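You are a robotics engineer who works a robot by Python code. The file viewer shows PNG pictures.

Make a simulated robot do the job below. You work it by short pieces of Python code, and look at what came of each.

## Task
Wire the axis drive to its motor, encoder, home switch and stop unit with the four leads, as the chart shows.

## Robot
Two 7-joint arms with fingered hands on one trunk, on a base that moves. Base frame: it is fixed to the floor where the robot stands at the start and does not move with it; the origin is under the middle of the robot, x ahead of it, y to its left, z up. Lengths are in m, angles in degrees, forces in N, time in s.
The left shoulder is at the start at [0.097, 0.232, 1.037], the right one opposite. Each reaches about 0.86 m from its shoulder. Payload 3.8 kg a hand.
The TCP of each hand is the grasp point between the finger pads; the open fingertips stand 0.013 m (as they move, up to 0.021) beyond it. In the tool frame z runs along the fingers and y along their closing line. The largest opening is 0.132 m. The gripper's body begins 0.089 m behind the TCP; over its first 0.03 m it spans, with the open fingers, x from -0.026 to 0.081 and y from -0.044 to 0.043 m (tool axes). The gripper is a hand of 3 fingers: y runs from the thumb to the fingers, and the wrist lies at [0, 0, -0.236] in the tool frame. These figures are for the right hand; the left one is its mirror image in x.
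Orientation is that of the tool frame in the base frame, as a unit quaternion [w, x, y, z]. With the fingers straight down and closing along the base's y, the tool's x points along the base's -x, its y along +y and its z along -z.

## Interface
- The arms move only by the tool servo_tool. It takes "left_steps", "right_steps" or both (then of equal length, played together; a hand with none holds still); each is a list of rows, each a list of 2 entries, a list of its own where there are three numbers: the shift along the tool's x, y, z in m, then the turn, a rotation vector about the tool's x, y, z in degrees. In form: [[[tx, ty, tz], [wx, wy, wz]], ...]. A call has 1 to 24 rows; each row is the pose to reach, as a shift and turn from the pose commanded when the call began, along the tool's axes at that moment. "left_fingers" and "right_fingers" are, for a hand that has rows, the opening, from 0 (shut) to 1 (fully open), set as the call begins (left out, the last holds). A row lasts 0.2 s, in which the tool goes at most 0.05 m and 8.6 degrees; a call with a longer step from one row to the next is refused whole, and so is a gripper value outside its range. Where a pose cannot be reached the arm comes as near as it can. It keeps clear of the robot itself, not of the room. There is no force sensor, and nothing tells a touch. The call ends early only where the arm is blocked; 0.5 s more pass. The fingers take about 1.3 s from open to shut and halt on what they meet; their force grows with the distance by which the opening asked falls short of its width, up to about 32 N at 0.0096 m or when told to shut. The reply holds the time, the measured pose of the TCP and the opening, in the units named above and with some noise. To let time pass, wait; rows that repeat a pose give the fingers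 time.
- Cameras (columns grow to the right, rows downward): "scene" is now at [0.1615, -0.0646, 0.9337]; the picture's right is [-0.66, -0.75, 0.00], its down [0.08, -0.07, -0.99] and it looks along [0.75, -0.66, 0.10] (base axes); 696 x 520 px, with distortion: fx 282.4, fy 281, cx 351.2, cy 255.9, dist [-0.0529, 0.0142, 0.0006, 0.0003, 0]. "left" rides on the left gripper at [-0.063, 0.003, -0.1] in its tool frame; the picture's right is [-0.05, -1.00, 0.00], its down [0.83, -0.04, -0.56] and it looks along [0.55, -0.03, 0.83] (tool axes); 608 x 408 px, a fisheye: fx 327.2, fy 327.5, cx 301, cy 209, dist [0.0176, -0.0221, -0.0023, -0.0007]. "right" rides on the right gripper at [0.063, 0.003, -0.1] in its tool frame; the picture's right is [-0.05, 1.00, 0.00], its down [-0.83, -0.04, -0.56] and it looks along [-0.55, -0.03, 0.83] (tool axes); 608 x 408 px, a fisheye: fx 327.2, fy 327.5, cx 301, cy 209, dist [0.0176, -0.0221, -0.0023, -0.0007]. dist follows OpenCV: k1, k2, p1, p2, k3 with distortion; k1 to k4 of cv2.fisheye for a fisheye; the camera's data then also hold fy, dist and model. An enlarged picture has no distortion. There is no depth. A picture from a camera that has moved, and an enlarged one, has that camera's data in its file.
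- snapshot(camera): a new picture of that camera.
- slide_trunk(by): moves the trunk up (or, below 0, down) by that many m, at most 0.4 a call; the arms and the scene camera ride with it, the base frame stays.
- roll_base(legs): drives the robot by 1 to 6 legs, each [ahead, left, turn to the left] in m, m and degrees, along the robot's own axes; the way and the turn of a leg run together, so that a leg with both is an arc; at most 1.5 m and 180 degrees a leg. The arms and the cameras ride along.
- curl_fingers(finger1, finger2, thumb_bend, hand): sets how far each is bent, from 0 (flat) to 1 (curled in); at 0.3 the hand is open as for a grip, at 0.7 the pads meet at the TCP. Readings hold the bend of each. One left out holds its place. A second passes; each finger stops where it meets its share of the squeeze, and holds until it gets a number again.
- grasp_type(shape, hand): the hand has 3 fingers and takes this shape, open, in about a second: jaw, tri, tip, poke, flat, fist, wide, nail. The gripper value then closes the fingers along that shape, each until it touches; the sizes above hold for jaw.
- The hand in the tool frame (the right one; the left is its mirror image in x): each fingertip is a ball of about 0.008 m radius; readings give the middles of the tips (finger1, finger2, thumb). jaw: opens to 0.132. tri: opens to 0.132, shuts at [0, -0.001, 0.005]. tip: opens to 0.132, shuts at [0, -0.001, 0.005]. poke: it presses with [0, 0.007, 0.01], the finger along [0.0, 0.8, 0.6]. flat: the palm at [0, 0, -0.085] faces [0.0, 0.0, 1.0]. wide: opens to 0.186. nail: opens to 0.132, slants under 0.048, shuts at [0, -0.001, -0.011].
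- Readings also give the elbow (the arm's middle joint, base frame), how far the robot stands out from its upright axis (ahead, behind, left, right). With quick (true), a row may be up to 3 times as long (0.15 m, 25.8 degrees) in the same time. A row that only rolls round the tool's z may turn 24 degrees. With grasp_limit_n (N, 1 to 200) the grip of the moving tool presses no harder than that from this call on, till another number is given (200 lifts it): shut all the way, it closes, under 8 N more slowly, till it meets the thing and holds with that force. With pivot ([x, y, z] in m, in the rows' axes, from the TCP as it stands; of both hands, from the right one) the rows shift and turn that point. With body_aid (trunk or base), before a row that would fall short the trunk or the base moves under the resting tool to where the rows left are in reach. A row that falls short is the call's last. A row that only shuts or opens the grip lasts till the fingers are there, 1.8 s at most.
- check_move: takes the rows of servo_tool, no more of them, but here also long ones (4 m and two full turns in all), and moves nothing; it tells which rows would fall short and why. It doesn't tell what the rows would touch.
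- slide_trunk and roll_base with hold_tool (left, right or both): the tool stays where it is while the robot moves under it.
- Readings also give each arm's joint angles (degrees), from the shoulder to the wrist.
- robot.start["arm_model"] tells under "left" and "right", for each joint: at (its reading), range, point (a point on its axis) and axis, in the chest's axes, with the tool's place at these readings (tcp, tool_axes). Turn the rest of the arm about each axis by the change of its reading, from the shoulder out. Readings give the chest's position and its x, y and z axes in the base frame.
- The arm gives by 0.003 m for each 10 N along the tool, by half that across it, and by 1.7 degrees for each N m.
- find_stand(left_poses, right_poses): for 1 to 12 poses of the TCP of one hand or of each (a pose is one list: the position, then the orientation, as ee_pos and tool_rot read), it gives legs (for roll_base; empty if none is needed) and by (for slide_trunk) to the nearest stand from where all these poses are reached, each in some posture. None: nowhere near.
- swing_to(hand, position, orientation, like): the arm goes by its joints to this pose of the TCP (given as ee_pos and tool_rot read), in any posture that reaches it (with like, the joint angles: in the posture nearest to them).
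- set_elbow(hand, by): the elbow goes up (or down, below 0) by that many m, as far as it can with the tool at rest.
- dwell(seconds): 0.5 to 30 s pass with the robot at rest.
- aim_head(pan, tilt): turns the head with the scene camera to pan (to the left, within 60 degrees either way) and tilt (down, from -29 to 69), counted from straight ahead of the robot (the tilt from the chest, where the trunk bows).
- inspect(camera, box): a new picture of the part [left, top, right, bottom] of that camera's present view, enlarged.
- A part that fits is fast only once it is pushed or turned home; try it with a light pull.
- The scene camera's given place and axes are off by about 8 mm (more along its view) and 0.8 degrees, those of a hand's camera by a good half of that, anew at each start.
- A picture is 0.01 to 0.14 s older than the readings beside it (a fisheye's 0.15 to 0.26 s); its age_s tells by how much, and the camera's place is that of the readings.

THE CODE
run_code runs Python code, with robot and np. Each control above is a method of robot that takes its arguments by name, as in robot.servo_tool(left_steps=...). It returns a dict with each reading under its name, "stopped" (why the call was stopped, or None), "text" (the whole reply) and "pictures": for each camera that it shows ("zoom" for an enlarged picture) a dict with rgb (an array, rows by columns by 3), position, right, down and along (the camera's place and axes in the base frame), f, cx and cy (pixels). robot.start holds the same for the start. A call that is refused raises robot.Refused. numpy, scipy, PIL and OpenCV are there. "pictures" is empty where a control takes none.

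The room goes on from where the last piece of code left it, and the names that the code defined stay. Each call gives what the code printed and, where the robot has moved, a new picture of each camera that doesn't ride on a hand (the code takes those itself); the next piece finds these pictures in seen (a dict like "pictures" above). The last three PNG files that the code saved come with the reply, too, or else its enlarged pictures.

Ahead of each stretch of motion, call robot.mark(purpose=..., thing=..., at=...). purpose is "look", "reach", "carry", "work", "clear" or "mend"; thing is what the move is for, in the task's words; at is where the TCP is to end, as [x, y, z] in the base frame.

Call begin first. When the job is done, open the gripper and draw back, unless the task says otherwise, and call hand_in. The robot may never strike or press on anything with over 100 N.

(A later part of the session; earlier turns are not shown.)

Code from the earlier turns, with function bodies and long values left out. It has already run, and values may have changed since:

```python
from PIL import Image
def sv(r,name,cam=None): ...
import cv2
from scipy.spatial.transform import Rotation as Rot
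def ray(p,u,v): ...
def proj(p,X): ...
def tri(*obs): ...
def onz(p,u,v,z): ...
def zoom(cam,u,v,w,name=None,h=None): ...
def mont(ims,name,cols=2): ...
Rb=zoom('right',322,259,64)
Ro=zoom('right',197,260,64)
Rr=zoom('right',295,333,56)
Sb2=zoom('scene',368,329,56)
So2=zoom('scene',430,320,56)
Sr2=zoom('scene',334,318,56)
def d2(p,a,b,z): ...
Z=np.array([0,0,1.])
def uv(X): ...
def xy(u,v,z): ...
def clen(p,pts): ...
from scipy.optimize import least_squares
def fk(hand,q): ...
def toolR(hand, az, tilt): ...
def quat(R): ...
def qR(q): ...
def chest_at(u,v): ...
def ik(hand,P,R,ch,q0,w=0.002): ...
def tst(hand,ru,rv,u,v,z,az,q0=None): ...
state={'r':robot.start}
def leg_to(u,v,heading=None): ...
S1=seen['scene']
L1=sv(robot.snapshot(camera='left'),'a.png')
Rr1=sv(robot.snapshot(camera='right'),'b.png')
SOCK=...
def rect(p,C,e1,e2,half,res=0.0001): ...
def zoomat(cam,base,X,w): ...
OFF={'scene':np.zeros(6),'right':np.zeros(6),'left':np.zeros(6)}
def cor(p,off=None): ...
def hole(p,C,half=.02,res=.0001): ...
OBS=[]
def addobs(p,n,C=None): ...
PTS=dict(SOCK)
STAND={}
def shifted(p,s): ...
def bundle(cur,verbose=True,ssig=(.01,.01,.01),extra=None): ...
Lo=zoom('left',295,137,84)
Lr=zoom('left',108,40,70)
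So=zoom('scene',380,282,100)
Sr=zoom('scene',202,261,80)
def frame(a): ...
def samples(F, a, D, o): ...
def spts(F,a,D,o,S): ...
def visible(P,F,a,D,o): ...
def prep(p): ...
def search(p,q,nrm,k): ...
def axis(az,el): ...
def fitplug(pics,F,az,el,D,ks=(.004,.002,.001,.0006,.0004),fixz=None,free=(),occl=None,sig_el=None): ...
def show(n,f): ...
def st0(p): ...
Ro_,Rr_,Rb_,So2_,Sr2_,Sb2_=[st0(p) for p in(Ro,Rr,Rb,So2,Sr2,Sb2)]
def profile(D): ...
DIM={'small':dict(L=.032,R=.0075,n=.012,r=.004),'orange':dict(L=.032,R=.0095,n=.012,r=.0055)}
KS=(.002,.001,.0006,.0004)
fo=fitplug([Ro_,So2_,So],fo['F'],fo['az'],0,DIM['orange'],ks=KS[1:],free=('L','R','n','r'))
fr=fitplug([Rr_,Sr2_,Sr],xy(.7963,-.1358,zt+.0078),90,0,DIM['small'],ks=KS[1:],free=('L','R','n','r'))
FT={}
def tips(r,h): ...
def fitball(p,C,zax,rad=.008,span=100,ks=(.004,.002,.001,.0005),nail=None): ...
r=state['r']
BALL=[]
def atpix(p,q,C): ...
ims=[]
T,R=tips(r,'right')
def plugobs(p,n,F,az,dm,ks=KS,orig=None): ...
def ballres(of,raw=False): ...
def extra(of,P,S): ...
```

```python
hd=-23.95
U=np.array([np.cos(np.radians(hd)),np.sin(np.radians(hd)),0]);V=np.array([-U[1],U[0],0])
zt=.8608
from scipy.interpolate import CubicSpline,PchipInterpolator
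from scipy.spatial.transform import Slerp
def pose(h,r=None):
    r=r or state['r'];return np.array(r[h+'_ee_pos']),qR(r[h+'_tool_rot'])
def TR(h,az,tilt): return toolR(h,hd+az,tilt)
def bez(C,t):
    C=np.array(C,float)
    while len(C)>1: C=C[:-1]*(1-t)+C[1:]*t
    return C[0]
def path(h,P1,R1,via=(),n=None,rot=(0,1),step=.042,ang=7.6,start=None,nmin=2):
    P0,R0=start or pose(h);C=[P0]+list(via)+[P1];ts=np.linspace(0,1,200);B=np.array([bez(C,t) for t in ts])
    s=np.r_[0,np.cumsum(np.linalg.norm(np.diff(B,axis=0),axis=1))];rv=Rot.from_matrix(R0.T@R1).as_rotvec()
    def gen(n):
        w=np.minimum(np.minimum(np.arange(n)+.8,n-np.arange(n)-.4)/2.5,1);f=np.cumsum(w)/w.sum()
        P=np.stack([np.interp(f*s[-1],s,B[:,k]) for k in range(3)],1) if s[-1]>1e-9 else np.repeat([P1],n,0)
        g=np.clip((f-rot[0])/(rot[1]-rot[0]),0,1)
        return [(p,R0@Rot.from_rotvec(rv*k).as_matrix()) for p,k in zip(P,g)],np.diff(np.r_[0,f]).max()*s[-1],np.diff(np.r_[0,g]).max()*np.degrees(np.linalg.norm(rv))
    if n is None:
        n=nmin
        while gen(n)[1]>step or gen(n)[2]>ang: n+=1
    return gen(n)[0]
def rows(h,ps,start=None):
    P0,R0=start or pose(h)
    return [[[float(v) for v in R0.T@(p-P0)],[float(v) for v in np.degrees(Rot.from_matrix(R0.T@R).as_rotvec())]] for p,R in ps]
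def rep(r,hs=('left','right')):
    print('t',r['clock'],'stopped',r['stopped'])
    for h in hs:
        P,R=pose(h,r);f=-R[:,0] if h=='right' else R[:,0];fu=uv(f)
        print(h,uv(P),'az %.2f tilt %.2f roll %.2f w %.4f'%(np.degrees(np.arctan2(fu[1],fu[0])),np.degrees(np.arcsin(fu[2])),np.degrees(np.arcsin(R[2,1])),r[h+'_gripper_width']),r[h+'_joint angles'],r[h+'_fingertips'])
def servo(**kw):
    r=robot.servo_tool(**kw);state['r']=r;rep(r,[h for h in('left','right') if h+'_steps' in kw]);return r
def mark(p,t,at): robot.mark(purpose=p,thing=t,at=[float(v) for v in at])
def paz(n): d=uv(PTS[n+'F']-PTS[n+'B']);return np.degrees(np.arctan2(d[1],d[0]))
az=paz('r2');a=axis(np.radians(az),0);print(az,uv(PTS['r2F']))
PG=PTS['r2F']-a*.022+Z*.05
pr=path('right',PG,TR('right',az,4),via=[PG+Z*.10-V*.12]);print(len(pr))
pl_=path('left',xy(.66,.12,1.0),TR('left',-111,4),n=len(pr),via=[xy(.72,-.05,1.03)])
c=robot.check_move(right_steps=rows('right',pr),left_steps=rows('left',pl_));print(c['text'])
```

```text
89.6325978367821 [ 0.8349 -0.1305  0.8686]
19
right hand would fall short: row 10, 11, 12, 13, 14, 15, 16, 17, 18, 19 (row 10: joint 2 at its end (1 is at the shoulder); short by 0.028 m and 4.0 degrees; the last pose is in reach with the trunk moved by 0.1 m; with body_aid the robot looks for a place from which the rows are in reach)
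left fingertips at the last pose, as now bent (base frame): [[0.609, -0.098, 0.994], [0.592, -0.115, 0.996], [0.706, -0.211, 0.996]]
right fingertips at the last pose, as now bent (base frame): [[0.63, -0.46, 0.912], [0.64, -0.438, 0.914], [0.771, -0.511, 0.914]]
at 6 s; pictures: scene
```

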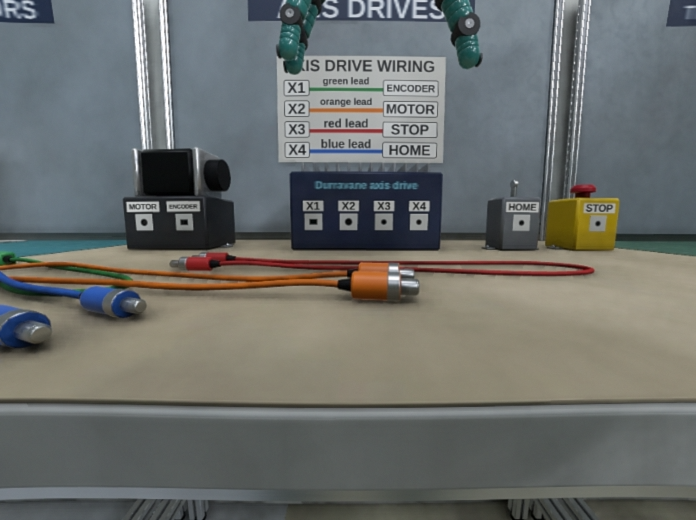

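```python
def PZ(h,P,az,t=4): return [float(v) for v in P]+quat(TR(h,az,t))
print(robot.check_move(right_steps=rows('right',[pr[-1]]))['text'])
for nm,ps in dict(r2=[PZ('right',PG,az)],r2low=[PZ('right',PG-Z*.045,az)],stop=[PZ('right',SOCK['STOP']-U*.02,0)],x3=[PZ('right',SOCK['X3']-U*.02,0)]).items():
    print(nm,robot.find_stand(right_poses=ps)['text'])
print(robot.find_stand(right_poses=[PZ('right',PG,az),PZ('right',PG-Z*.045,az),PZ('right',SOCK['STOP']-U*.02,0),PZ('right',SOCK['X3']-U*.02,0)])['text'])
def chest(r=None):
    r=r or state['r'];return np.array(r['chest position']),np.array(r['chest axes']).T
q=np.array(state['r']['right_joint angles'])
for P,R in pr:
    q,e,a_,el=ik('right',P,R,chest(),q);print(np.round(q),round(e,4),uv(el))
```

```text
right hand would fall short: row 1 (row 1: joint 2 at its end (1 is at the shoulder); short by 0.316 m and 43.0 degrees; the last pose is in reach with the trunk moved by 0.1 m; with body_aid the robot looks for a place from which the rows are in reach)
right fingertips at the last pose, as now bent (base frame): [[0.63, -0.46, 0.912], [0.64, -0.438, 0.914], [0.771, -0.511, 0.914]]
r2 legs: [[0.075, 0.075, 0.0]]
by: 0.1
r2low legs: [[0.0, 0.15, 0.0]]
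by: 0.0
stop legs: [[0.075, -0.075, 0.0]]
by: 0.0
x3 legs: [[0.075, 0.075, 0.0]]
by: 0.0
legs: [[0.15, 0.0, 0.0]]
by: 0.1
[ 82. 144. -23. 109. -41. 108. 105.] 0.0 [ 0.3212 -0.7864  1.2185]
[ 77. 142. -17. 111. -39. 106. 106.] 0.0 [ 0.3372 -0.7875  1.223 ]
[ 69. 140.  -8. 112. -37. 102. 107.] 0.0 [ 0.3592 -0.7823  1.2341]
[ 58. 142.   1. 112. -35.  97. 105.] 0.0 [ 0.3789 -0.7679  1.2506]
[ 48. 144.   9. 112. -32.  92. 102.] 0.0 [ 0.3999 -0.7496  1.2665]
[ 37. 144.  21. 110. -33.  90. 102.] 0.0 [ 0.431  -0.74    1.2708]
[ 25. 144.  35. 108. -35.  89. 103.] 0.0 [ 0.4671 -0.7311  1.2686]
[  9. 144.  53. 104. -40.  90. 105.] 0.0 [ 0.5111 -0.7237  1.2552]
[-22. 144.  90. 101. -53.  98. 113.] 0.0025 [ 0.5787 -0.7236  1.2025]
[-23. 144.  90. 103. -54.  91. 108.] 0.0169 [ 0.5818 -0.7242  1.1985]
[-25. 144.  90. 105. -56.  84. 104.] 0.0313 [ 0.5853 -0.7249  1.1936]
[-27. 144.  90. 107. -58.  77. 100.] 0.0464 [ 0.5891 -0.7258  1.1879]
[-29. 144.  90. 109. -60.  70.  96.] 0.0626 [ 0.5932 -0.727   1.1812]
[-32. 144.  90. 111. -62.  63.  91.] 0.0804 [ 0.5974 -0.7283  1.1738]
[-35. 144.  90. 113. -65.  56.  87.] 0.1004 [ 0.6016 -0.7298  1.1655]
[-38. 144.  90. 114. -68.  50.  84.] 0.1226 [ 0.6056 -0.7316  1.1565]
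[-41. 144.  90. 116. -72.  45.  80.] 0.1466 [ 0.6093 -0.7336  1.1469]
[-43. 144.  90. 117. -74.  42.  78.] 0.1625 [ 0.6115 -0.735   1.1404]
[-44. 144.  90. 118. -75.  41.  77.] 0.1684 [ 0.6123 -0.7355  1.1379]
at 6 s; pictures: scene
```

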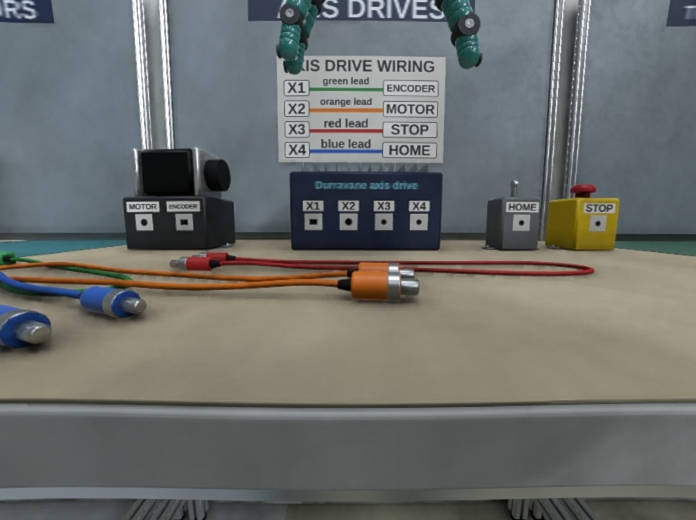

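```python
x,y,h=state['r']['robot x, y, heading'];ru,rv,_=uv(np.array([x,y,0]));print(ru,rv)
def mir(P): u,v,z=uv(P);return xy(u,2*rv-v,z)
for nm,P,a_ in(('r2',PG,az),('r2low',PG-Z*.045,az),('x3',SOCK['X3']-U*.02,0),('stop',SOCK['STOP']-U*.02,0)):
    R=TR('left',-a_,4);mid=(pose('left')[0]*.5+mir(P)*.5,TR('left',-90,4))
    print(nm,robot.check_move(left_steps=rows('left',[mid,(mir(P),R)]))['text'].split('\n')[0])
# going the short way round (j7 positive)
for nm,P,a_ in(('x3',SOCK['X3']-U*.02,0),('stop',SOCK['STOP']-U*.02,0)):
    for du in(0,.02,.04):
        ps=[(xy(.75,-.2,1.0),TR('left',-100,4)),(xy(.85,uv(mir(P))[1],.95),TR('left',-30,4)),(mir(P)+U*du,TR('left',0,4))]
        print(nm,du,robot.check_move(left_steps=rows('left',ps))['text'].split('\n')[0])
```

```text
0.3159391619259282 -0.30752584600573357
r2 every row is in reach
r2low every row is in reach
x3 left hand would fall short: row 2 (row 2: joint 7 at its end (1 is at the shoulder); short by 0.024 m and 48.0 degrees; another posture of the arm reaches the last pose; with body_aid the robot looks for a place from which the rows are in reach)
stop left hand would fall short: row 2 (row 2: joint 7 at its end (1 is at the shoulder); short by 0.076 m and 77.0 degrees; another posture of the arm reaches the last pose; with body_aid the robot looks for a place from which the rows are in reach)
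x3 0 left hand would fall short: row 3 (row 3: joint 7 at its end (1 is at the shoulder); short by 0.018 m and 47.0 degrees; another posture of the arm reaches the last pose; with body_aid the robot looks for a place from which the rows are in reach)
x3 0.02 left hand would fall short: row 3 (row 3: joint 7 at its end (1 is at the shoulder); short by 0.023 m and 52.0 degrees; another posture of the arm reaches the last pose; with body_aid the robot looks for a place from which the rows are in reach)
x3 0.04 left hand would fall short: row 3 (row 3: joint 7 at its end (1 is at the shoulder); short by 0.028 m and 57.0 degrees; another posture of the arm reaches the last pose; with body_aid the robot looks for a place from which the rows are in reach)
stop 0 left hand would fall short: row 3 (row 3: joint 7 at its end (1 is at the shoulder); short by 0.033 m and 86.0 degrees; another posture of the arm reaches the last pose; with body_aid the robot looks for a place from which the rows are in reach)
stop 0.02 left hand would fall short: row 3 (row 3: joint 7 at its end (1 is at the shoulder); short by 0.039 m and 90.0 degrees; another posture of the arm reaches the last pose; with body_aid the robot looks for a place from which the rows are in reach)
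stop 0.04 left hand would fall short: row 3 (row 3: joint 7 at its end (1 is at the shoulder); short by 0.046 m and 93.0 degrees; no clear posture reaches the last pose from here; it does with the base 0.1 m ahead and 0.0 to the left; it does with the tool turned by [5.0, -14.0, 1.0] degrees about the base axes; with body_aid the robot looks for a place from which the rows are in reach)
at 6 s; pictures: scene
```

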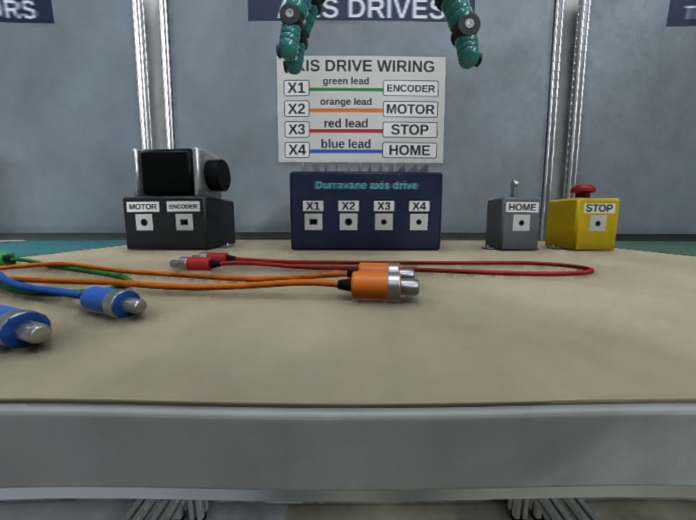

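```python
PS=PTS['r2F']-a*.022+Z*.10
q0=np.array(state['r']['right_joint angles'])
for seed in([130,20,-65,55,-85,100,70],[115,25,-45,55,-65,100,70]):
    q1,e,a_,el=ik('right',PS,TR('right',az,4),chest(),np.array(seed,float));print(np.round(q1),e,uv(el))
    Cp,Cr=chest()
    for t in np.linspace(0,1,9):
        p,R,pts=fk('right',q0+(q1-q0)*t);print('  ',uv(Cp+Cr@p),uv(Cp+Cr@pts[3]),np.round((Cr@R)[2,2],2))
```

```text
[138.  12. -64.  48. -84. 103.  68.] 8.998866901450735e-08 [ 0.6981 -0.4208  1.1181]
   [ 0.5857 -0.7376  1.0969] [ 0.3134 -0.7829  1.2192] -1.0
   [ 0.6546 -0.7434  1.0753] [ 0.3777 -0.8312  1.1712] -0.98
   [ 0.7296 -0.7211  1.051 ] [ 0.4574 -0.848   1.1281] -0.95
   [ 0.8016 -0.6671  1.029 ] [ 0.5426 -0.8316  1.0968] -0.91
   [ 0.8601 -0.5839  1.0126] [ 0.6217 -0.784   1.0809] -0.89
   [ 0.8952 -0.4791  1.0017] [ 0.6838 -0.7103  1.0801] -0.9
   [ 0.9018 -0.3643  0.9935] [ 0.7199 -0.6186  1.0907] -0.93
   [ 0.8798 -0.2519  0.9837] [ 0.7249 -0.5186  1.106 ] -0.97
   [ 0.8348 -0.1525  0.9686] [ 0.6981 -0.4208  1.1181] -1.0
[137.  12. -62.  48. -86. 104.  68.] 1.4546097278215648e-07 [ 0.6987 -0.4199  1.1147]
   [ 0.5857 -0.7376  1.0969] [ 0.3134 -0.7829  1.2192] -1.0
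   [ 0.6548 -0.7439  1.0757] [ 0.378  -0.8312  1.1713] -0.98
   [ 0.7299 -0.7221  1.0515] [ 0.4578 -0.848   1.128 ] -0.95
   [ 0.8022 -0.6687  1.0296] [ 0.543  -0.8315  1.0964] -0.91
   [ 0.861  -0.5857  1.013 ] [ 0.6222 -0.7837  1.0799] -0.9
   [ 0.8966 -0.481   1.002 ] [ 0.6843 -0.7099  1.0784] -0.91
   [ 0.9032 -0.3658  0.9937] [ 0.7205 -0.618   1.0883] -0.94
   [ 0.8809 -0.2527  0.9839] [ 0.7255 -0.5179  1.1029] -0.97
   [ 0.8348 -0.1525  0.9686] [ 0.6987 -0.4199  1.1147] -1.0
at 6 s; pictures: none, as the robot has not moved
```

```python
mark('reach','red lead',PS)
pl_=path('left',xy(.66,.12,1.0),TR('left',-111,4),via=[xy(.72,-.05,1.03)]);n=len(pl_)
P0,R0_=pose('right');pr=path('right',P0-Z*.03+U*.02,R0_,n=n)
r=servo(left_steps=rows('left',pl_),right_steps=rows('right',pr),left_fingers=.17,right_fingers=.17)
r=robot.swing_to(hand='right',position=[float(v) for v in PS],orientation=quat(TR('right',az,4)),like=[137.,13,-63,48,-85,103,68]);state['r']=r;rep(r)
print(r['chest position'],r['robot x, y, heading'])
Rw=sv(robot.snapshot(camera='right'),'a.png');Lw=sv(robot.snapshot(camera='left'),'b.png');Rw['cam']='right';Lw['cam']='left'
```

```text
t 8.8 stopped None
left [0.6597 0.1192 1.0001] az -110.98 tilt 4.06 roll 0.07 w 0.0234 [127.8, 121.3, -68.9, 114.0, -60.2, 110.4, 7.7] [[-0.0127, 0.0187, 0.0048], [0.0125, 0.0186, 0.0054], [0.0006, -0.0198, 0.004]]
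right [ 0.6059 -0.737   1.0693] az -0.18 tilt 0.02 roll -0.11 w 0.0220 [84.6, 140.2, -28.7, 111.9, -45.0, 105.5, 107.5] [[0.0124, 0.0192, 0.0048], [-0.0119, 0.019, 0.0055], [-0.0006, -0.0205, 0.004]]
t 13.5 stopped None
left [0.6598 0.1188 1.0001] az -110.98 tilt 3.70 roll 0.05 w 0.0234 [130.3, 121.1, -71.3, 114.3, -60.7, 110.7, 8.0] [[-0.0127, 0.0187, 0.0048], [0.0125, 0.0186, 0.0054], [0.0006, -0.0198, 0.004]]
right [ 0.8346 -0.1525  0.9694] az 89.61 tilt 4.03 roll 0.12 w 0.0223 [138.0, 12.8, -64.7, 48.5, -83.3, 102.2, 68.3] [[0.0124, 0.0192, 0.0048], [-0.0119, 0.019, 0.0055], [-0.0006, -0.0205, 0.004]]
[0.2073, -0.4311, 1.0252] [0.1639, -0.4093, -24.2]
at 14 s; pictures: scene, a.png, b.png
```

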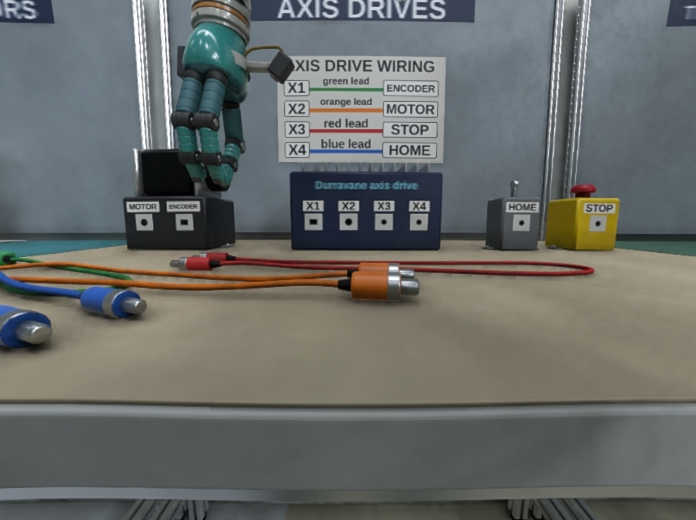

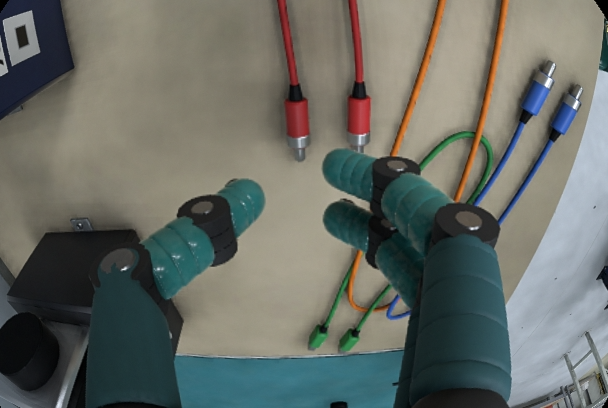

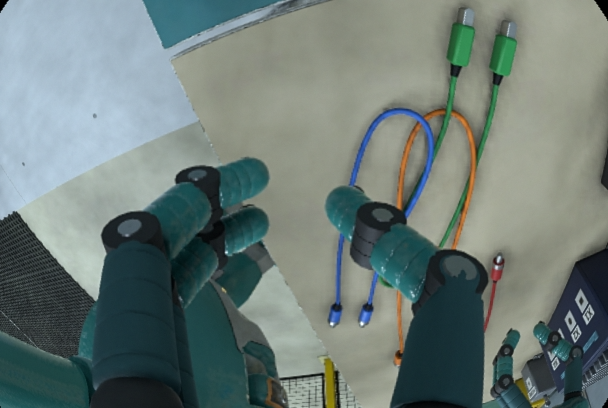

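```python
r=state['r'];Sw=seen['scene'];Sw['cam']='scene'
def zat(cam,X,w,base=None):
    base=base or sv(robot.snapshot(camera=cam),'/tmp/x.png');base['cam']=cam
    p=zoomat(cam,cor(base),X,w);p['stand']=state.get('stand',1);return p
T,R=tips(r,'right');TL,RL=tips(r,'left')
A1=zat('right',PTS['r2F']*.5+PTS['r1B']*.5,130,Rw);A2=zat('right',T.mean(0),240,Rw);A3=zat('scene',T.mean(0)+Z*.01,110,Sw)
A4=zat('left',xy(.83,.14,.868),100,Lw);A5=zat('left',TL.mean(0),240,Lw);A6=zat('right',xy(.82,.13,.868),70,Rw)
mont([A1,A2,A3,A4,A5,A6],'a.png',3)
for n in('r2','r1'):
    f=fitplug([A1],PTS[n+'F'],paz(n),0,DIM['small'],ks=KS);show(n,f);print(uv(PTS[n+'F']))
```

```text
r2 [ 0.8373 -0.1274  0.867 ] az 89.9 el 1.2 med 0.08mm inl 0.83 n 103 {'L': 32.0, 'R': 7.5, 'n': 12.0, 'r': 4.0}
[ 0.8349 -0.1305  0.8686]
r1 [ 0.7987 -0.137   0.8807] az 91.4 el -13.7 med 0.08mm inl 0.71 n 70 {'L': 32.0, 'R': 7.5, 'n': 12.0, 'r': 4.0}
[ 0.7949 -0.1306  0.8686]
at 14 s; pictures: none, as the robot has not moved
```

View /workdir/runs/start0/a.png

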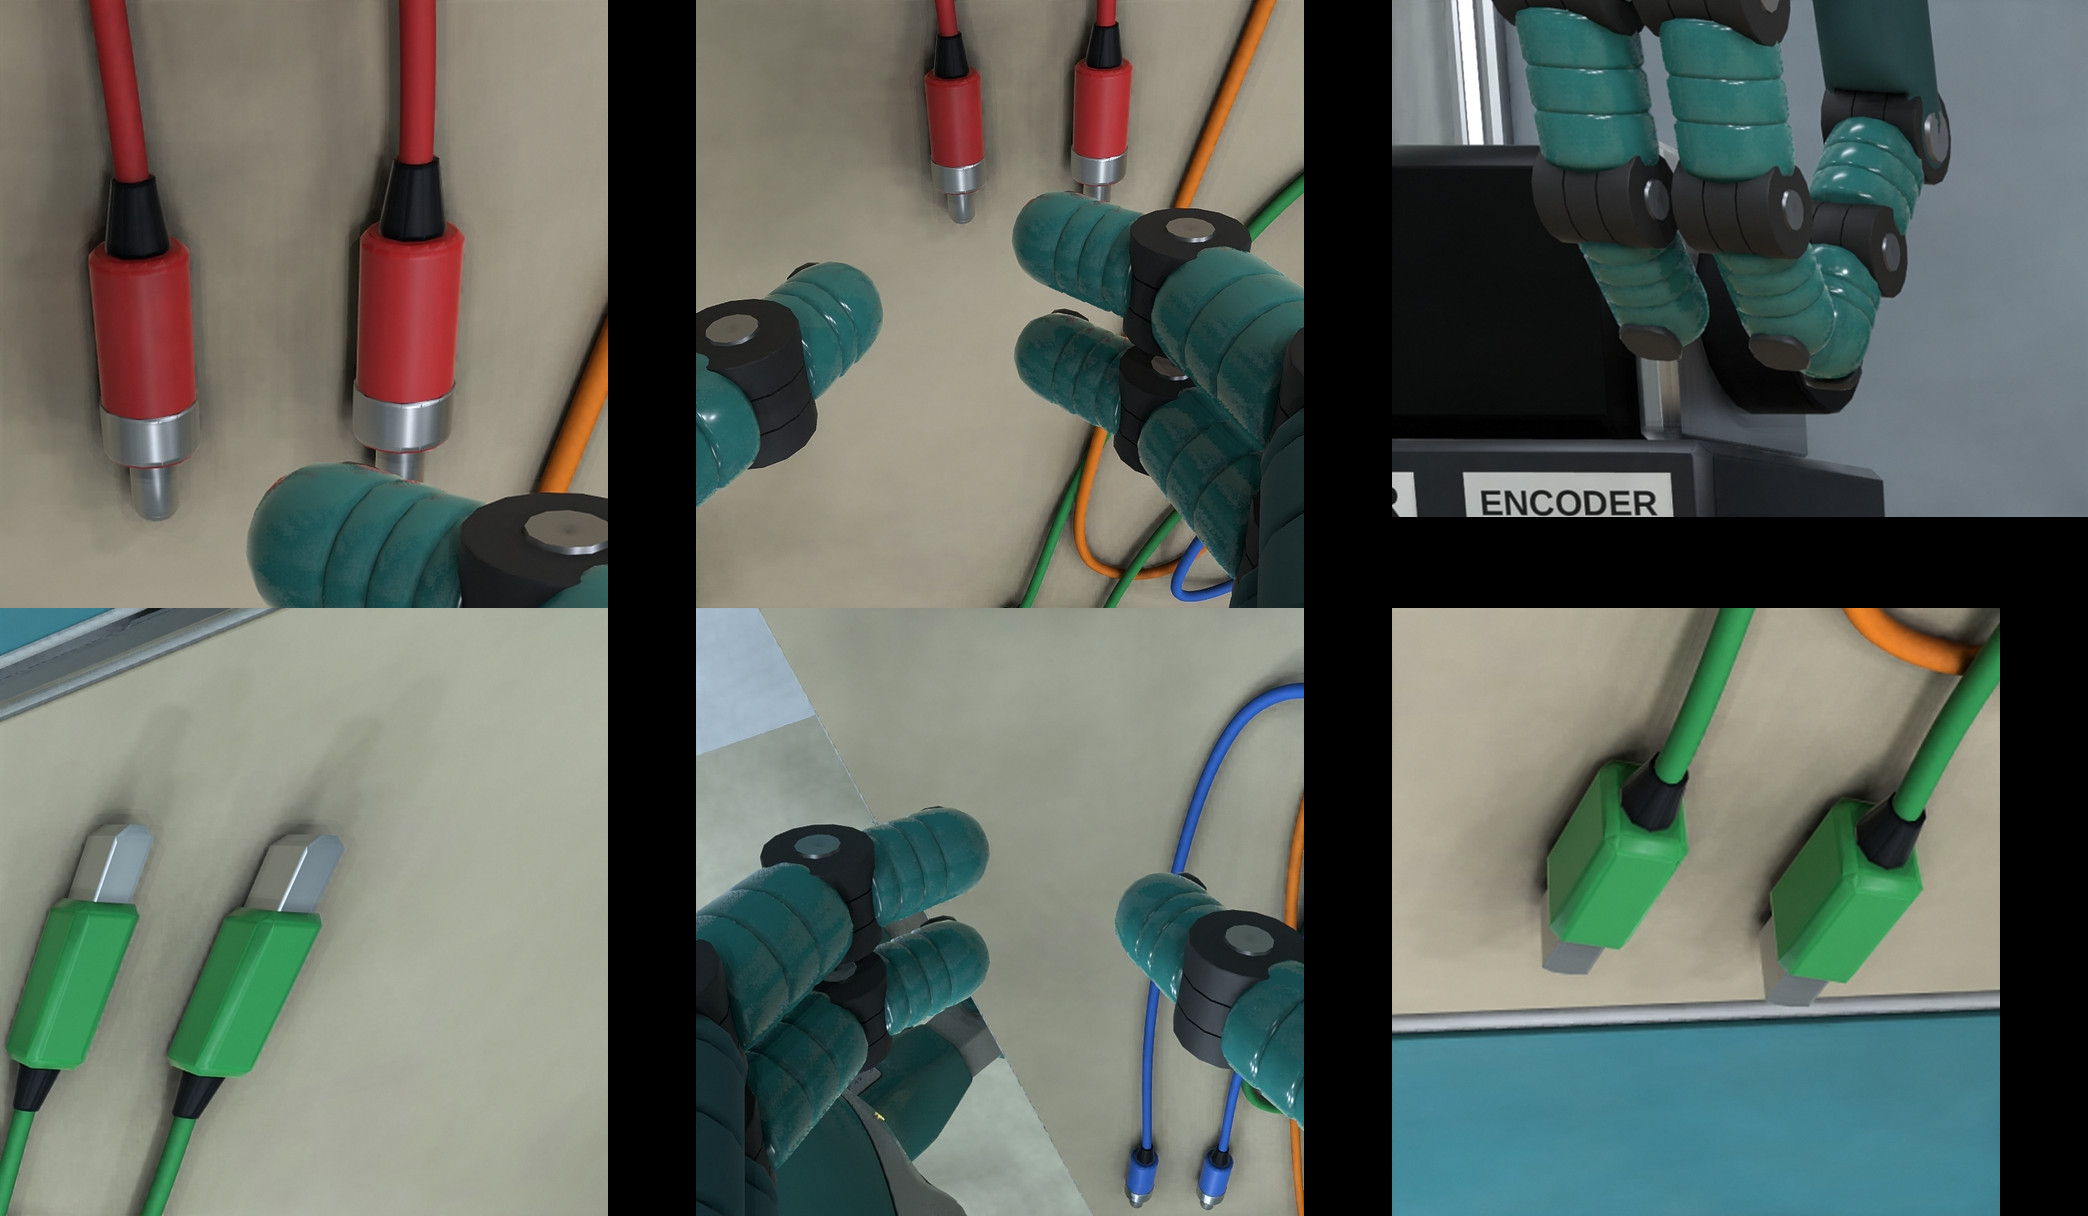

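```python
ims=[]
def pobs(cam,base,n,dm,w):
    p=zat(cam,(PTS[n+'F']+PTS[n+'B'])/2,w,base);return plugobs(p,n,PTS[n+'F'],paz(n),dm,ks=(.003,.0015,.001,.0006,.0004))
pobs('right',Rw,'r2','small',100);pobs('right',Rw,'b1','small',80);pobs('right',Rw,'b2','small',80)
pobs('left',Lw,'b1','small',64);pobs('left',Lw,'b2','small',64)
for cam,base,n in(('right',Rw,'X1'),('left',Lw,'X1'),('left',Lw,'X2')):
    addobs(zat(cam,SOCK[n],80,base),n)
for cam,base,T_,R_ in(('right',Rw,T,R),('left',Lw,TL,RL)):
    for i in range(3):
        sg=1 if i<2 else -1;dirn=R_[:,2]*.7-R_[:,1]*sg*.7
        p=zat(cam,T_[i],90,base);c,x,im=fitball(p,T_[i],dirn-R_[:,1]*sg*.8,rad=.0076,span=65,ks=(.002,.001,.0005));print(cam,i,x*1000);ims.append(im);BALL.append((p,T_[i],c))
mont([cv2.resize(i,(400,400)) for i in ims],'b.png',5)
bundle(1,extra=extra,ssig=(.005,.005,.004))
print(np.round(np.linalg.norm(ballres(OFF),axis=1)*1000,1))
Image.open('b.png').save('b1.png')
```

```text
r2 [ 0.8372 -0.1278  0.8676] az 89.9 el 0.0 med 0.08mm inl 0.85 n 100 {'L': 32.0, 'R': 7.5, 'n': 12.0, 'r': 4.0}
b1 [ 0.6122 -0.1666  0.8656] az -121.6 el 0.0 med 0.19mm inl 0.52 n 61 {'L': 32.0, 'R': 7.5, 'n': 12.0, 'r': 4.0}
b2 [ 0.6528 -0.1829  0.8646] az -110.4 el -0.0 med 0.01mm inl 0.86 n 116 {'L': 32.0, 'R': 7.5, 'n': 12.0, 'r': 4.0}
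b1 [ 0.6128 -0.171   0.8658] az -111.0 el -0.0 med 0.01mm inl 0.94 n 103 {'L': 32.0, 'R': 7.5, 'n': 12.0, 'r': 4.0}
b2 [ 0.6503 -0.187   0.8648] az -110.7 el 0.0 med 0.08mm inl 0.91 n 102 {'L': 32.0, 'R': 7.5, 'n': 12.0, 'r': 4.0}
right 0 [ 2.3054 -0.1901  7.5796]
right 1 [2.498  0.453  7.4447]
right 2 [-0.7209 -1.5245  8.6578]
left 0 [1.5129 0.753  7.581 ]
left 1 [ 1.374 -0.391  7.594]
left 2 [-2.4423  1.2086  8.9212]
scene [-3.0482 -4.7217 -2.8243] [ 0.7303  0.0207 -0.1762]
right [ 5.9252 -2.2091 -6.0958] [ 0.1039 -0.8793 -0.0657]
left [  0.0522  -3.9594 -14.0139] [0.1401 0.4098 0.2547]
stand 0 [2.3205 2.5229] 0.12283666607880687
ENC [ 0.9894 -0.0206  0.9114]
HOME [ 0.9882 -0.6067  0.9118]
MOT [0.9905 0.0521 0.9115]
STOP [ 0.9877 -0.7468  0.9118]
X1 [ 0.9908 -0.2454  0.9116]
X2 [ 0.9901 -0.3058  0.9115]
X3 [ 0.992  -0.3667  0.9115]
X4 [ 0.9932 -0.4278  0.9115]
b1B [ 0.6263 -0.139   0.8678]
b1F [ 0.6137 -0.1684  0.8684]
b2B [ 0.6633 -0.1534  0.8679]
b2F [ 0.652  -0.1833  0.8679]
o1B [ 0.6926 -0.3097  0.8701]
o1F [ 0.688  -0.3414  0.8701]
o2B [ 0.7323 -0.3156  0.8701]
o2F [ 0.7277 -0.3473  0.8701]
r1B [ 0.7955 -0.1612  0.8683]
r1F [ 0.7956 -0.1293  0.8682]
r2B [ 0.8356 -0.1607  0.8682]
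r2F [ 0.8357 -0.1287  0.8682]
res mm [0.3 0.3 0.1 0.  0.6 0.8 0.4 0.3 0.3 0.2 0.1 0.1 0.  0.4 1.  1.  1.  0.6
 0.5 0.6 1.  0.8 0.9 0.5 0.6 0.4 0.2 0.2 0.2 0.2 0.3 0.7 0.9 0.7 0.4 0.2
 0.1 0.3 0.6 0.4 0.2 0.3 0.5 0.1 0.2 0.1 0.2 0.3 0.5 0.1 0.1 0.1 0.2 0.2
 0.2 0.3 0.1 1.8 1.2 0.3 0.4 0.7 0.8 0.2 0.3 0.6 0.5 0.2]
[2.1 0.3 2.3 0.8 1.1 0.8 0.3 0.4 0.9 1.2 0.3 0.7 1.8]
at 14 s; pictures: b.png, b1.png
```

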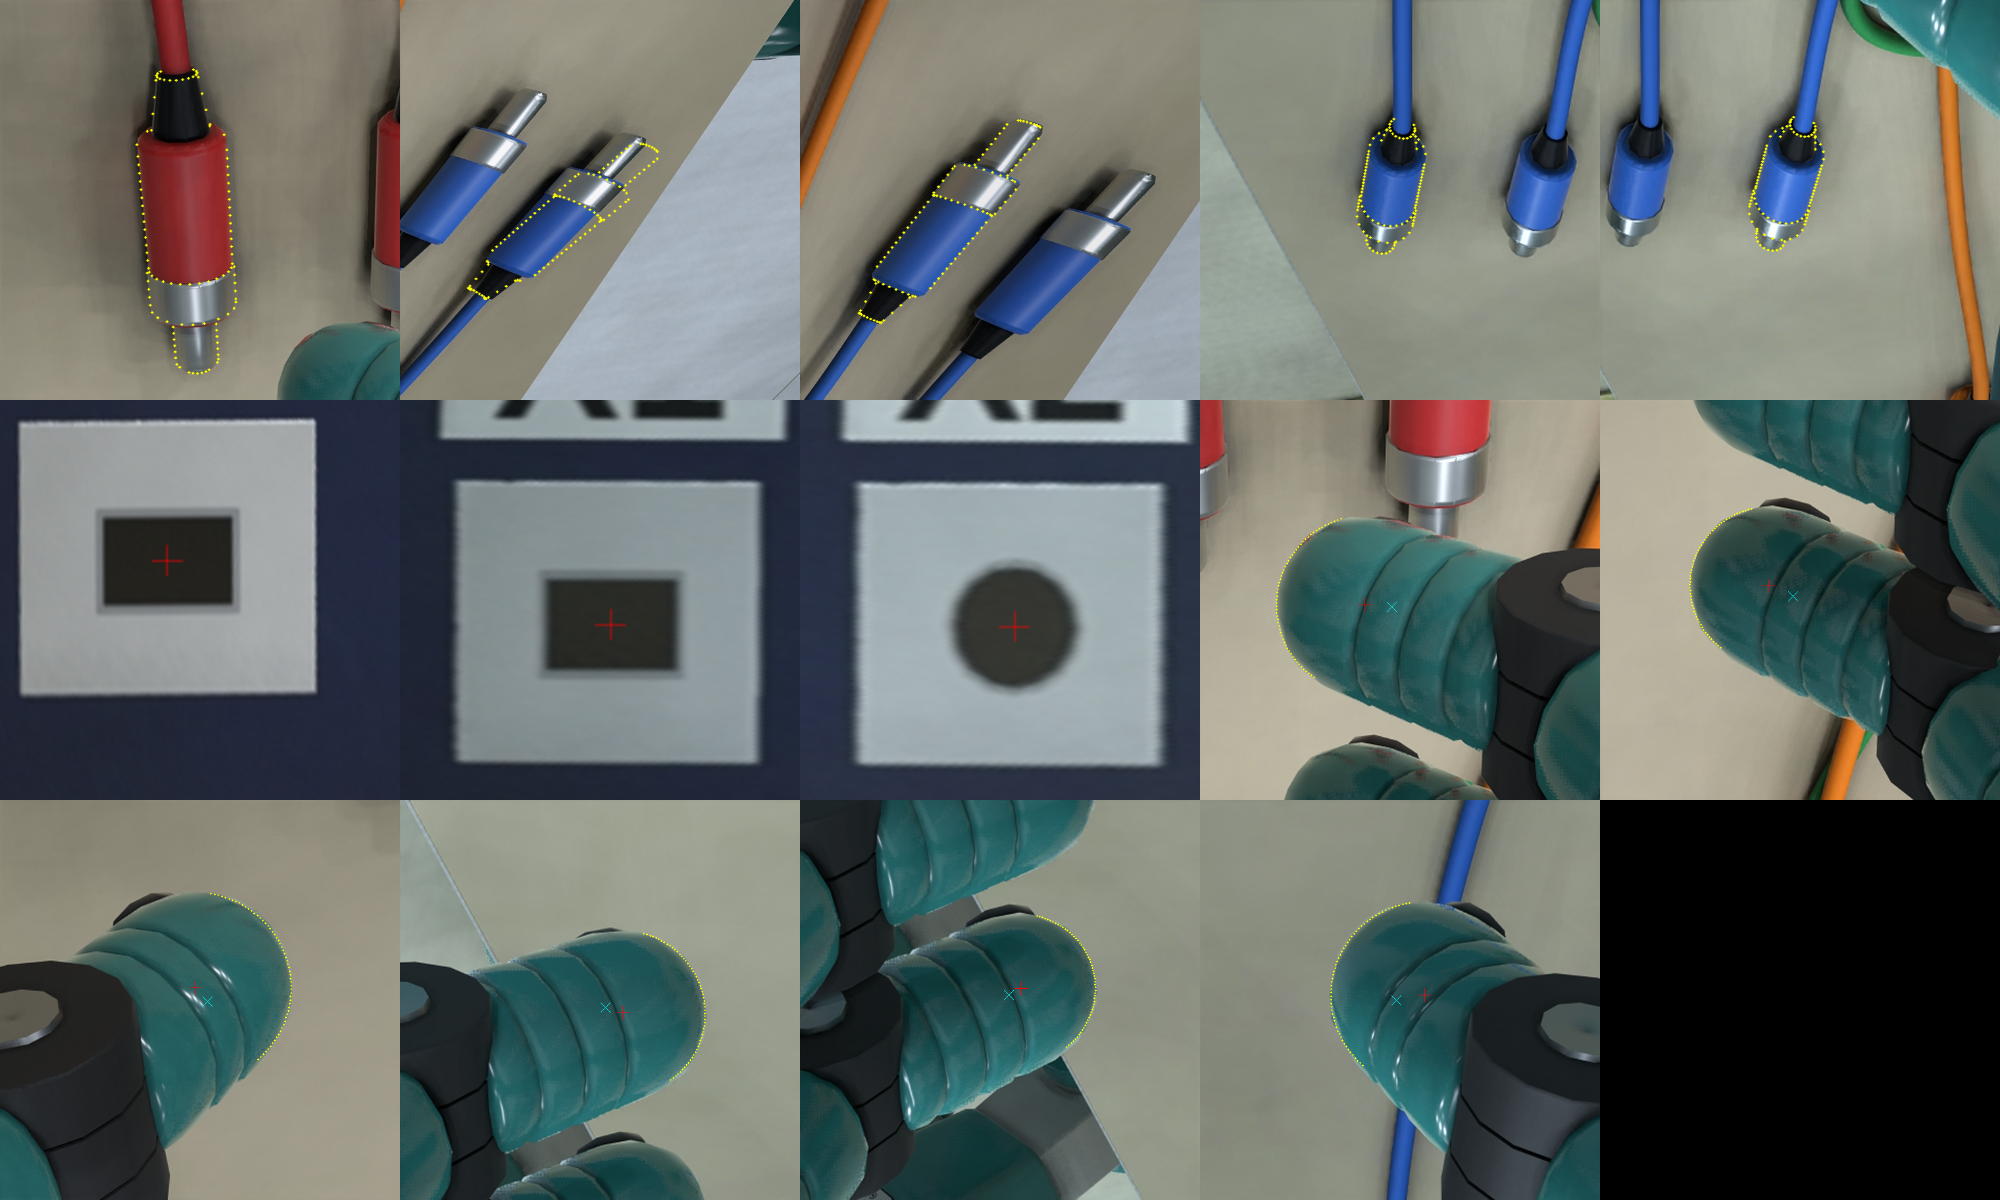

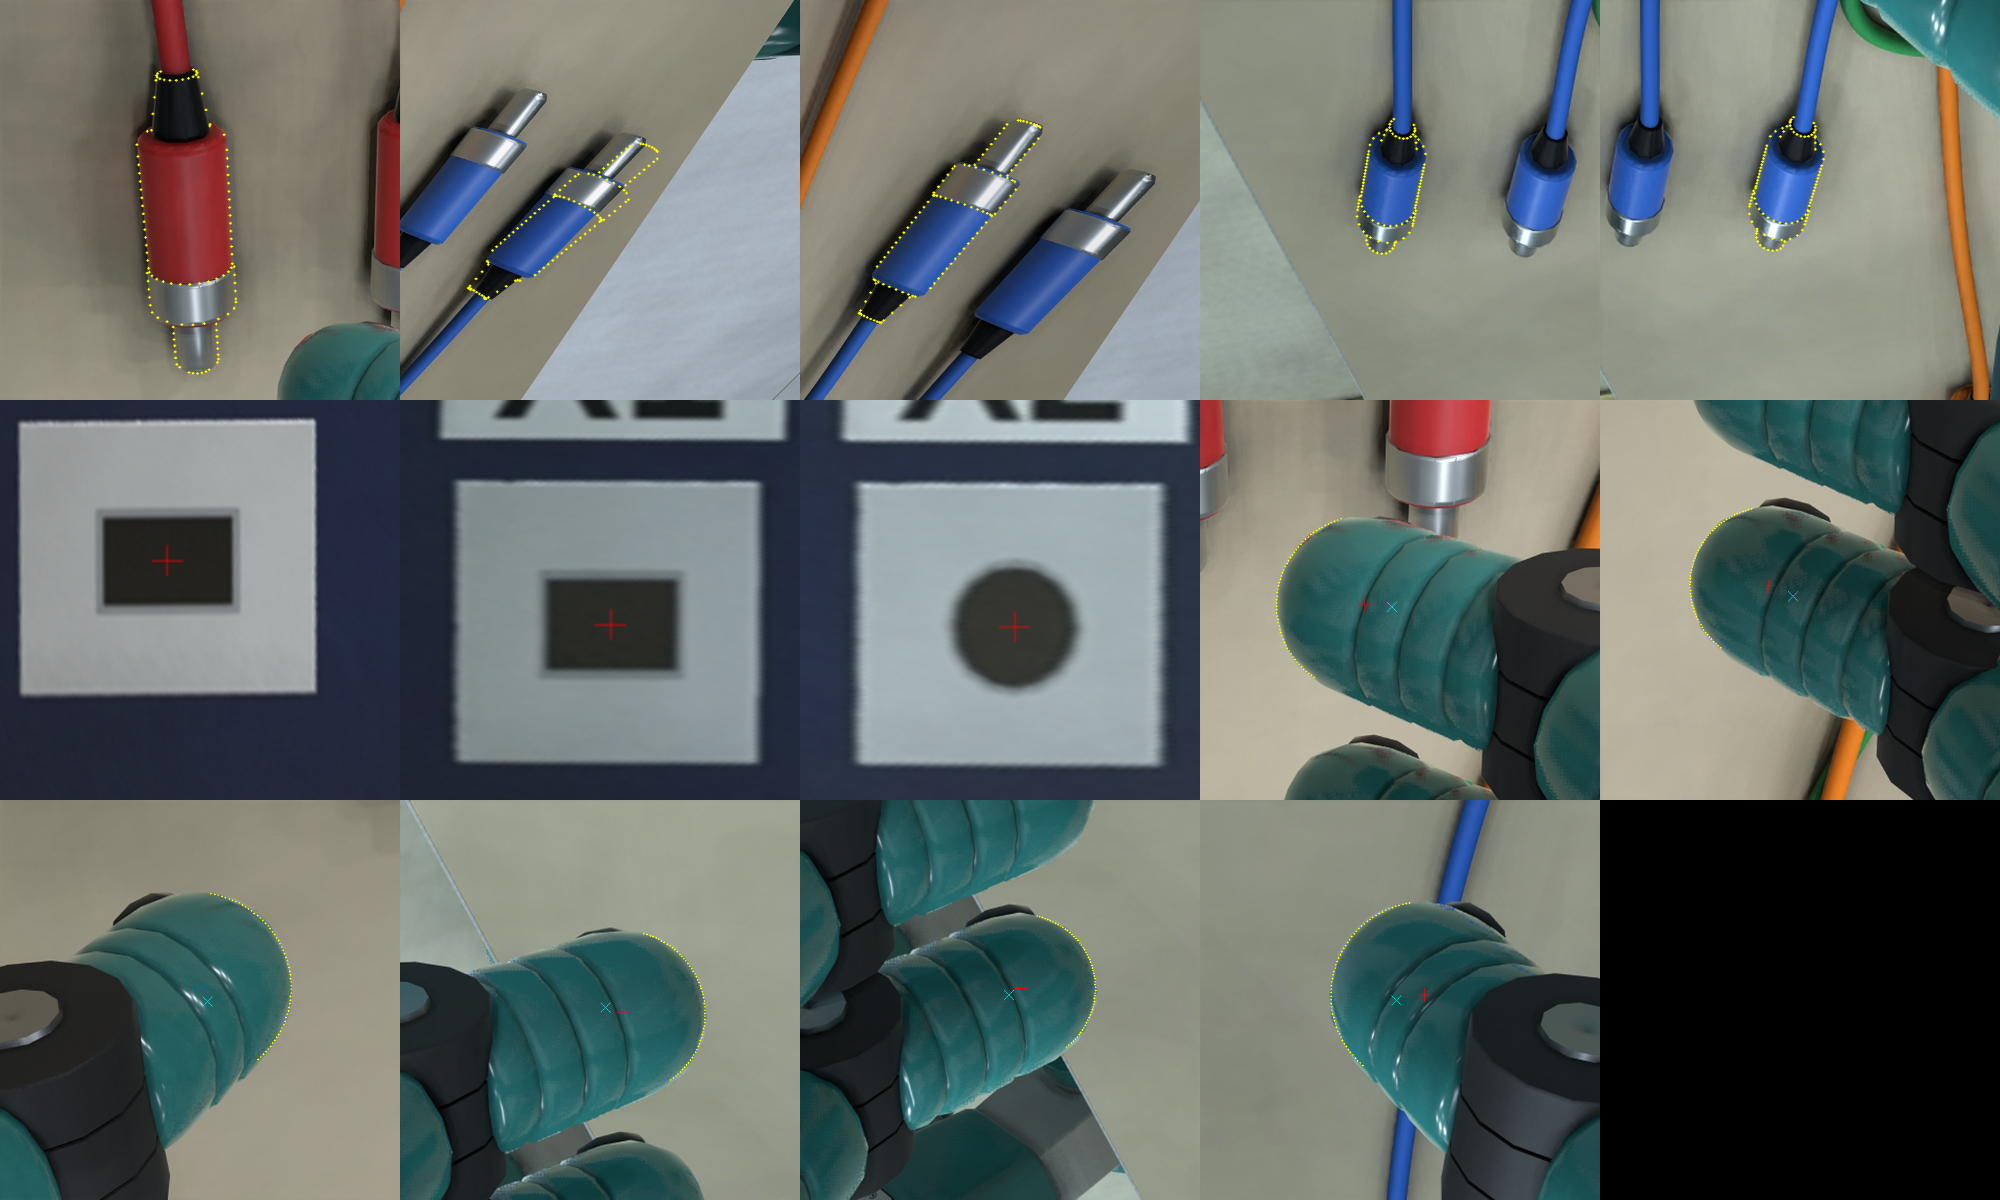

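```python
OBS=[o for o in OBS if not(o[0]['cam']=='right' and o[0]['stand']==1 and o[1][:2]=='b1')]
from scipy.sparse import lil_matrix
VIEW={}
def vkey(p): return (p['cam'],)+tuple(np.round(p['position'],4))+tuple(np.round(p['along'],4))
def bundle(cur,verbose=True):
    names=sorted({n for p,n,q in OBS});cams=['scene','right','left'];sts=sorted({p['stand'] for p,n,q in OBS}-{cur})
    al=[(p,n,q,None) for p,n,q in OBS]+[(p,None,c,C) for p,C,c in BALL]
    vs=sorted({vkey(a[0]) for a in al});N=len(names);c0=xy(.8,-.3,0)
    O=np.array([a[0]['position'] for a in al]);Rm=[];D=[]
    for p,n,q,C in al:
        R=np.stack([p['right'],p['down'],p['along']],1);u_,_,vt=np.linalg.svd(R);R=u_@vt;Rm.append(R);D.append(R.T@ray(p,*q)[1])
    Rm=np.array(Rm);D=np.array(D);ci=np.array([cams.index(a[0]['cam']) for a in al]);vi=np.array([vs.index(vkey(a[0])) for a in al])
    isb=np.array([a[1] is None for a in al]);ni=np.array([0 if a[1] is None else names.index(a[1]) for a in al]);Cb=np.array([np.zeros(3) if a[3] is None else a[3] for a in al])
    si=np.array([sts.index(a[0]['stand']) if (a[0]['stand'] in sts and a[1] is not None) else len(sts) for a in al])
    x0=np.r_[np.concatenate([OFF[c] for c in cams]),np.concatenate([PTS[n] for n in names]),np.zeros(3*len(sts)+6*len(vs))]
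    def un(x): return x[:18].reshape(3,6),x[18:18+3*N].reshape(N,3),x[18+3*N:][:3*len(sts)].reshape(-1,3),x[18+3*N+3*len(sts):].reshape(-1,6)
    so=[i for i,n in enumerate(names) if n in SOCK];pg=[i for i,n in enumerate(names) if n[0] in'orb' and n[1] in'12'];ph=np.array([.0098 if names[i][0]=='o' else .0078 for i in pg])
    fb=[(i,names.index(n[:-1]+'B')) for i,n in enumerate(names) if i in pg and n[-1]=='F'];xs=[names.index(n) for n in('X1','X2','X3','X4')]
    def res(x,raw=False):
        of,P,S,W=un(x);X=np.where(isb[:,None],Cb,P[ni]);s=np.r_[S,np.zeros((1,3))][si]
        Y=X-c0-np.c_[s[:,:2],np.zeros(len(s))];cs,sn=np.cos(s[:,2]),np.sin(s[:,2]);X=np.c_[cs*Y[:,0]+sn*Y[:,1],-sn*Y[:,0]+cs*Y[:,1],Y[:,2]]+c0
        w=W[vi]*np.where(isb&(ci>0),0,1)[:,None];o=of[ci]+w
        Y=Rot.from_rotvec(o[:,3:]).inv().apply(np.einsum('nji,nj->ni',Rm,X-O)-o[:,:3]);e=Y-D*(Y*D).sum(1)[:,None]
        if raw: return e
        sg=np.where(isb,.001,np.hypot(.00012,.0004*np.linalg.norm(Y,axis=1)))
        dx=np.diff(P[xs],axis=0)
        return np.r_[(e/sg[:,None]).ravel(),(of/np.array([.005,.005,.009,.01,.01,.01])/np.array([1,.7,.7])[:,None]).ravel(),(S/np.array([.003,.003,.003])).ravel(),(W/np.array([.0004]*3+[.0015]*3)).ravel(),
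            (P[so,2]-P[so,2].mean())/.0002,((P[pg,2]-ph)-(P[pg,2]-ph).mean())/.0002,[(np.linalg.norm(P[i]-P[j])-.032)/.0002 for i,j in fb],(dx-dx.mean(0)).ravel()/.0001]
    s=least_squares(res,x0,x_scale=.001,loss='soft_l1',f_scale=2,max_nfev=40);of,P,S,W=un(s.x)
    OFF.update(zip(cams,of));PTS.update(zip(names,P));STAND.update(zip(sts,S));VIEW.update(zip(vs,W))
    for n in SOCK: SOCK[n]=PTS[n]
    global zt;zt=float((P[pg,2]-ph).mean())
    if verbose:
        for c,o in zip(cams,of): print(c,o[:3]*1000,np.degrees(o[3:]))
        for k,v in zip(sts,S): print('stand',k,v[:2]*1000,np.degrees(v[2]))
        for n in names: print(n,uv(PTS[n]),end='; ')
        print('\nzt',zt,'res mm',np.round(np.linalg.norm(res(s.x,True),axis=1)*1000,1))
        if verbose>1:
            for k,w in zip(vs,W): print(k[:4],np.round(w[:3]*1000,1),np.round(np.degrees(w[3:]),2))
bundle(1,2)
```

```text
scene [-2.6461 -5.3238 -2.9223] [ 0.6735 -0.1216 -0.1584]
right [ 4.9785 -2.2436 -5.411 ] [ 0.1108 -0.6185 -0.0981]
left [  0.7526  -4.5071 -12.9822] [-0.13    0.1883  0.2191]
stand 0 [1.3623 1.6025] 0.10124781420267795
ENC [ 0.988  -0.0202  0.9115]; HOME [ 0.9878 -0.6054  0.9115]; MOT [0.9882 0.052  0.9115]; STOP [ 0.9877 -0.7455  0.9114]; X1 [ 0.9886 -0.2449  0.9115]; X2 [ 0.9885 -0.3051  0.9115]; X3 [ 0.9884 -0.3652  0.9115]; X4 [ 0.9884 -0.4254  0.9115]; b1B [ 0.625  -0.1395  0.8686]; b1F [ 0.6136 -0.1694  0.8686]; b2B [ 0.6624 -0.1538  0.8686]; b2F [ 0.6512 -0.1836  0.8686]; o1B [ 0.6916 -0.3094  0.8707]; o1F [ 0.687  -0.341   0.8707]; o2B [ 0.7313 -0.3152  0.8707]; o2F [ 0.7267 -0.3468  0.8707]; r1B [ 0.7945 -0.1613  0.8688]; r1F [ 0.7946 -0.1293  0.8687]; r2B [ 0.8344 -0.1611  0.8689]; r2F [ 0.8346 -0.1291  0.8688]; 
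zt 0.8608930599851613 res mm [0.1 0.  0.1 0.  0.1 0.  0.  0.1 0.2 0.2 0.1 0.1 0.  0.1 0.2 0.2 0.3 0.3
 0.1 0.1 0.1 0.1 0.1 0.1 0.  0.1 0.1 0.  0.  0.3 0.3 0.3 0.4 0.1 0.1 0.1
 0.1 0.1 0.2 0.4 0.1 0.1 0.2 0.1 0.1 0.1 0.1 0.1 0.2 0.  0.  0.1 0.1 0.1
 0.2 0.1 0.1 0.1 0.1 0.1 0.1 0.1 0.1 0.1 0.1 0.1 1.6 0.3 1.8 1.  1.4 0.9
 0.6 0.9 1.2 1.2 0.5 0.5 1.8]
('left', np.float64(0.6099), np.float64(-0.631), np.float64(1.1556)) [-0.  -0.1 -0. ] [ 0.   -0.03  0.04]
('left', np.float64(0.6995), np.float64(-0.1083), np.float64(1.097)) [ 0.1 -0.  -0.1] [-0.    0.04 -0.04]
('right', np.float64(0.1805), np.float64(-0.8823), np.float64(1.2)) [-0.1 -0.1  0.1] [ 0.04 -0.11 -0.08]
('right', np.float64(0.211), np.float64(-0.424), np.float64(1.1998)) [-0.1  0.2  0. ] [-0.05 -0.04 -0.07]
('right', np.float64(0.6704), np.float64(-0.5408), np.float64(1.065)) [ 0.3 -0.4 -0.1] [0.04 0.16 0.29]
('scene', np.float64(0.1615), np.float64(-0.0646), np.float64(0.9337)) [-0.  -0.1 -0.2] [ 0.01  0.03 -0.02]
('scene', np.float64(0.3358), np.float64(-0.4888), np.float64(0.9094)) [0.  0.1 0.2] [ 0.   -0.03  0.02]
at 14 s; pictures: none, as the robot has not moved
```

```python
def graspP(h,F,az,tilt=4,back=.0215,clear=.0003):
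    R=TR(h,az,tilt);a=axis(np.radians(az),0);t=np.radians(tilt)
    M=F-a*back;M=M+Z*(zt+.008+clear+.012*np.sin(t)-M[2])
    return M-R[:,2]*.005,R
f=fitplug([A1],PTS['r2F'],paz('r2'),0,DIM['small'],ks=KS,fixz=zt+.0078,sig_el=.1);show('r2',f)
P,R=graspP('right',(f['F']+PTS['r2F'])/2,89.8);print(uv(P))
mark('reach','red lead',P)
ps=path('right',P,R,via=[P+Z*.05],step=.022);print(len(ps))
r=servo(right_steps=rows('right',ps),right_fingers=.16)
def look(h,X,w=200,ws=90,name='a.png'):
    a=zat(h,X,w);s=zat('scene',X,ws)
    if name: mont([a,s],name)
    return a,s
A,S=look('right',PTS['r2F']*.5+PTS['r2B']*.5)
```

```text
r2 [ 0.8357 -0.1285  0.8687] az 89.8 el 0.0 med 0.08mm inl 0.84 n 104 {'L': 32.0, 'R': 7.5, 'n': 12.0, 'r': 4.0}
[ 0.8351 -0.1507  0.875 ]
7
t 15.2 stopped None
right [ 0.8335 -0.1514  0.8749] az 89.51 tilt 4.13 roll 0.07 w 0.0224 [128.7, 13.9, -68.7, 57.9, -87.2, 94.4, 72.5] [[0.0124, 0.0192, 0.0048], [-0.0119, 0.019, 0.0055], [-0.0006, -0.0205, 0.004]]
at 15 s; pictures: scene, x.png, a.png
```

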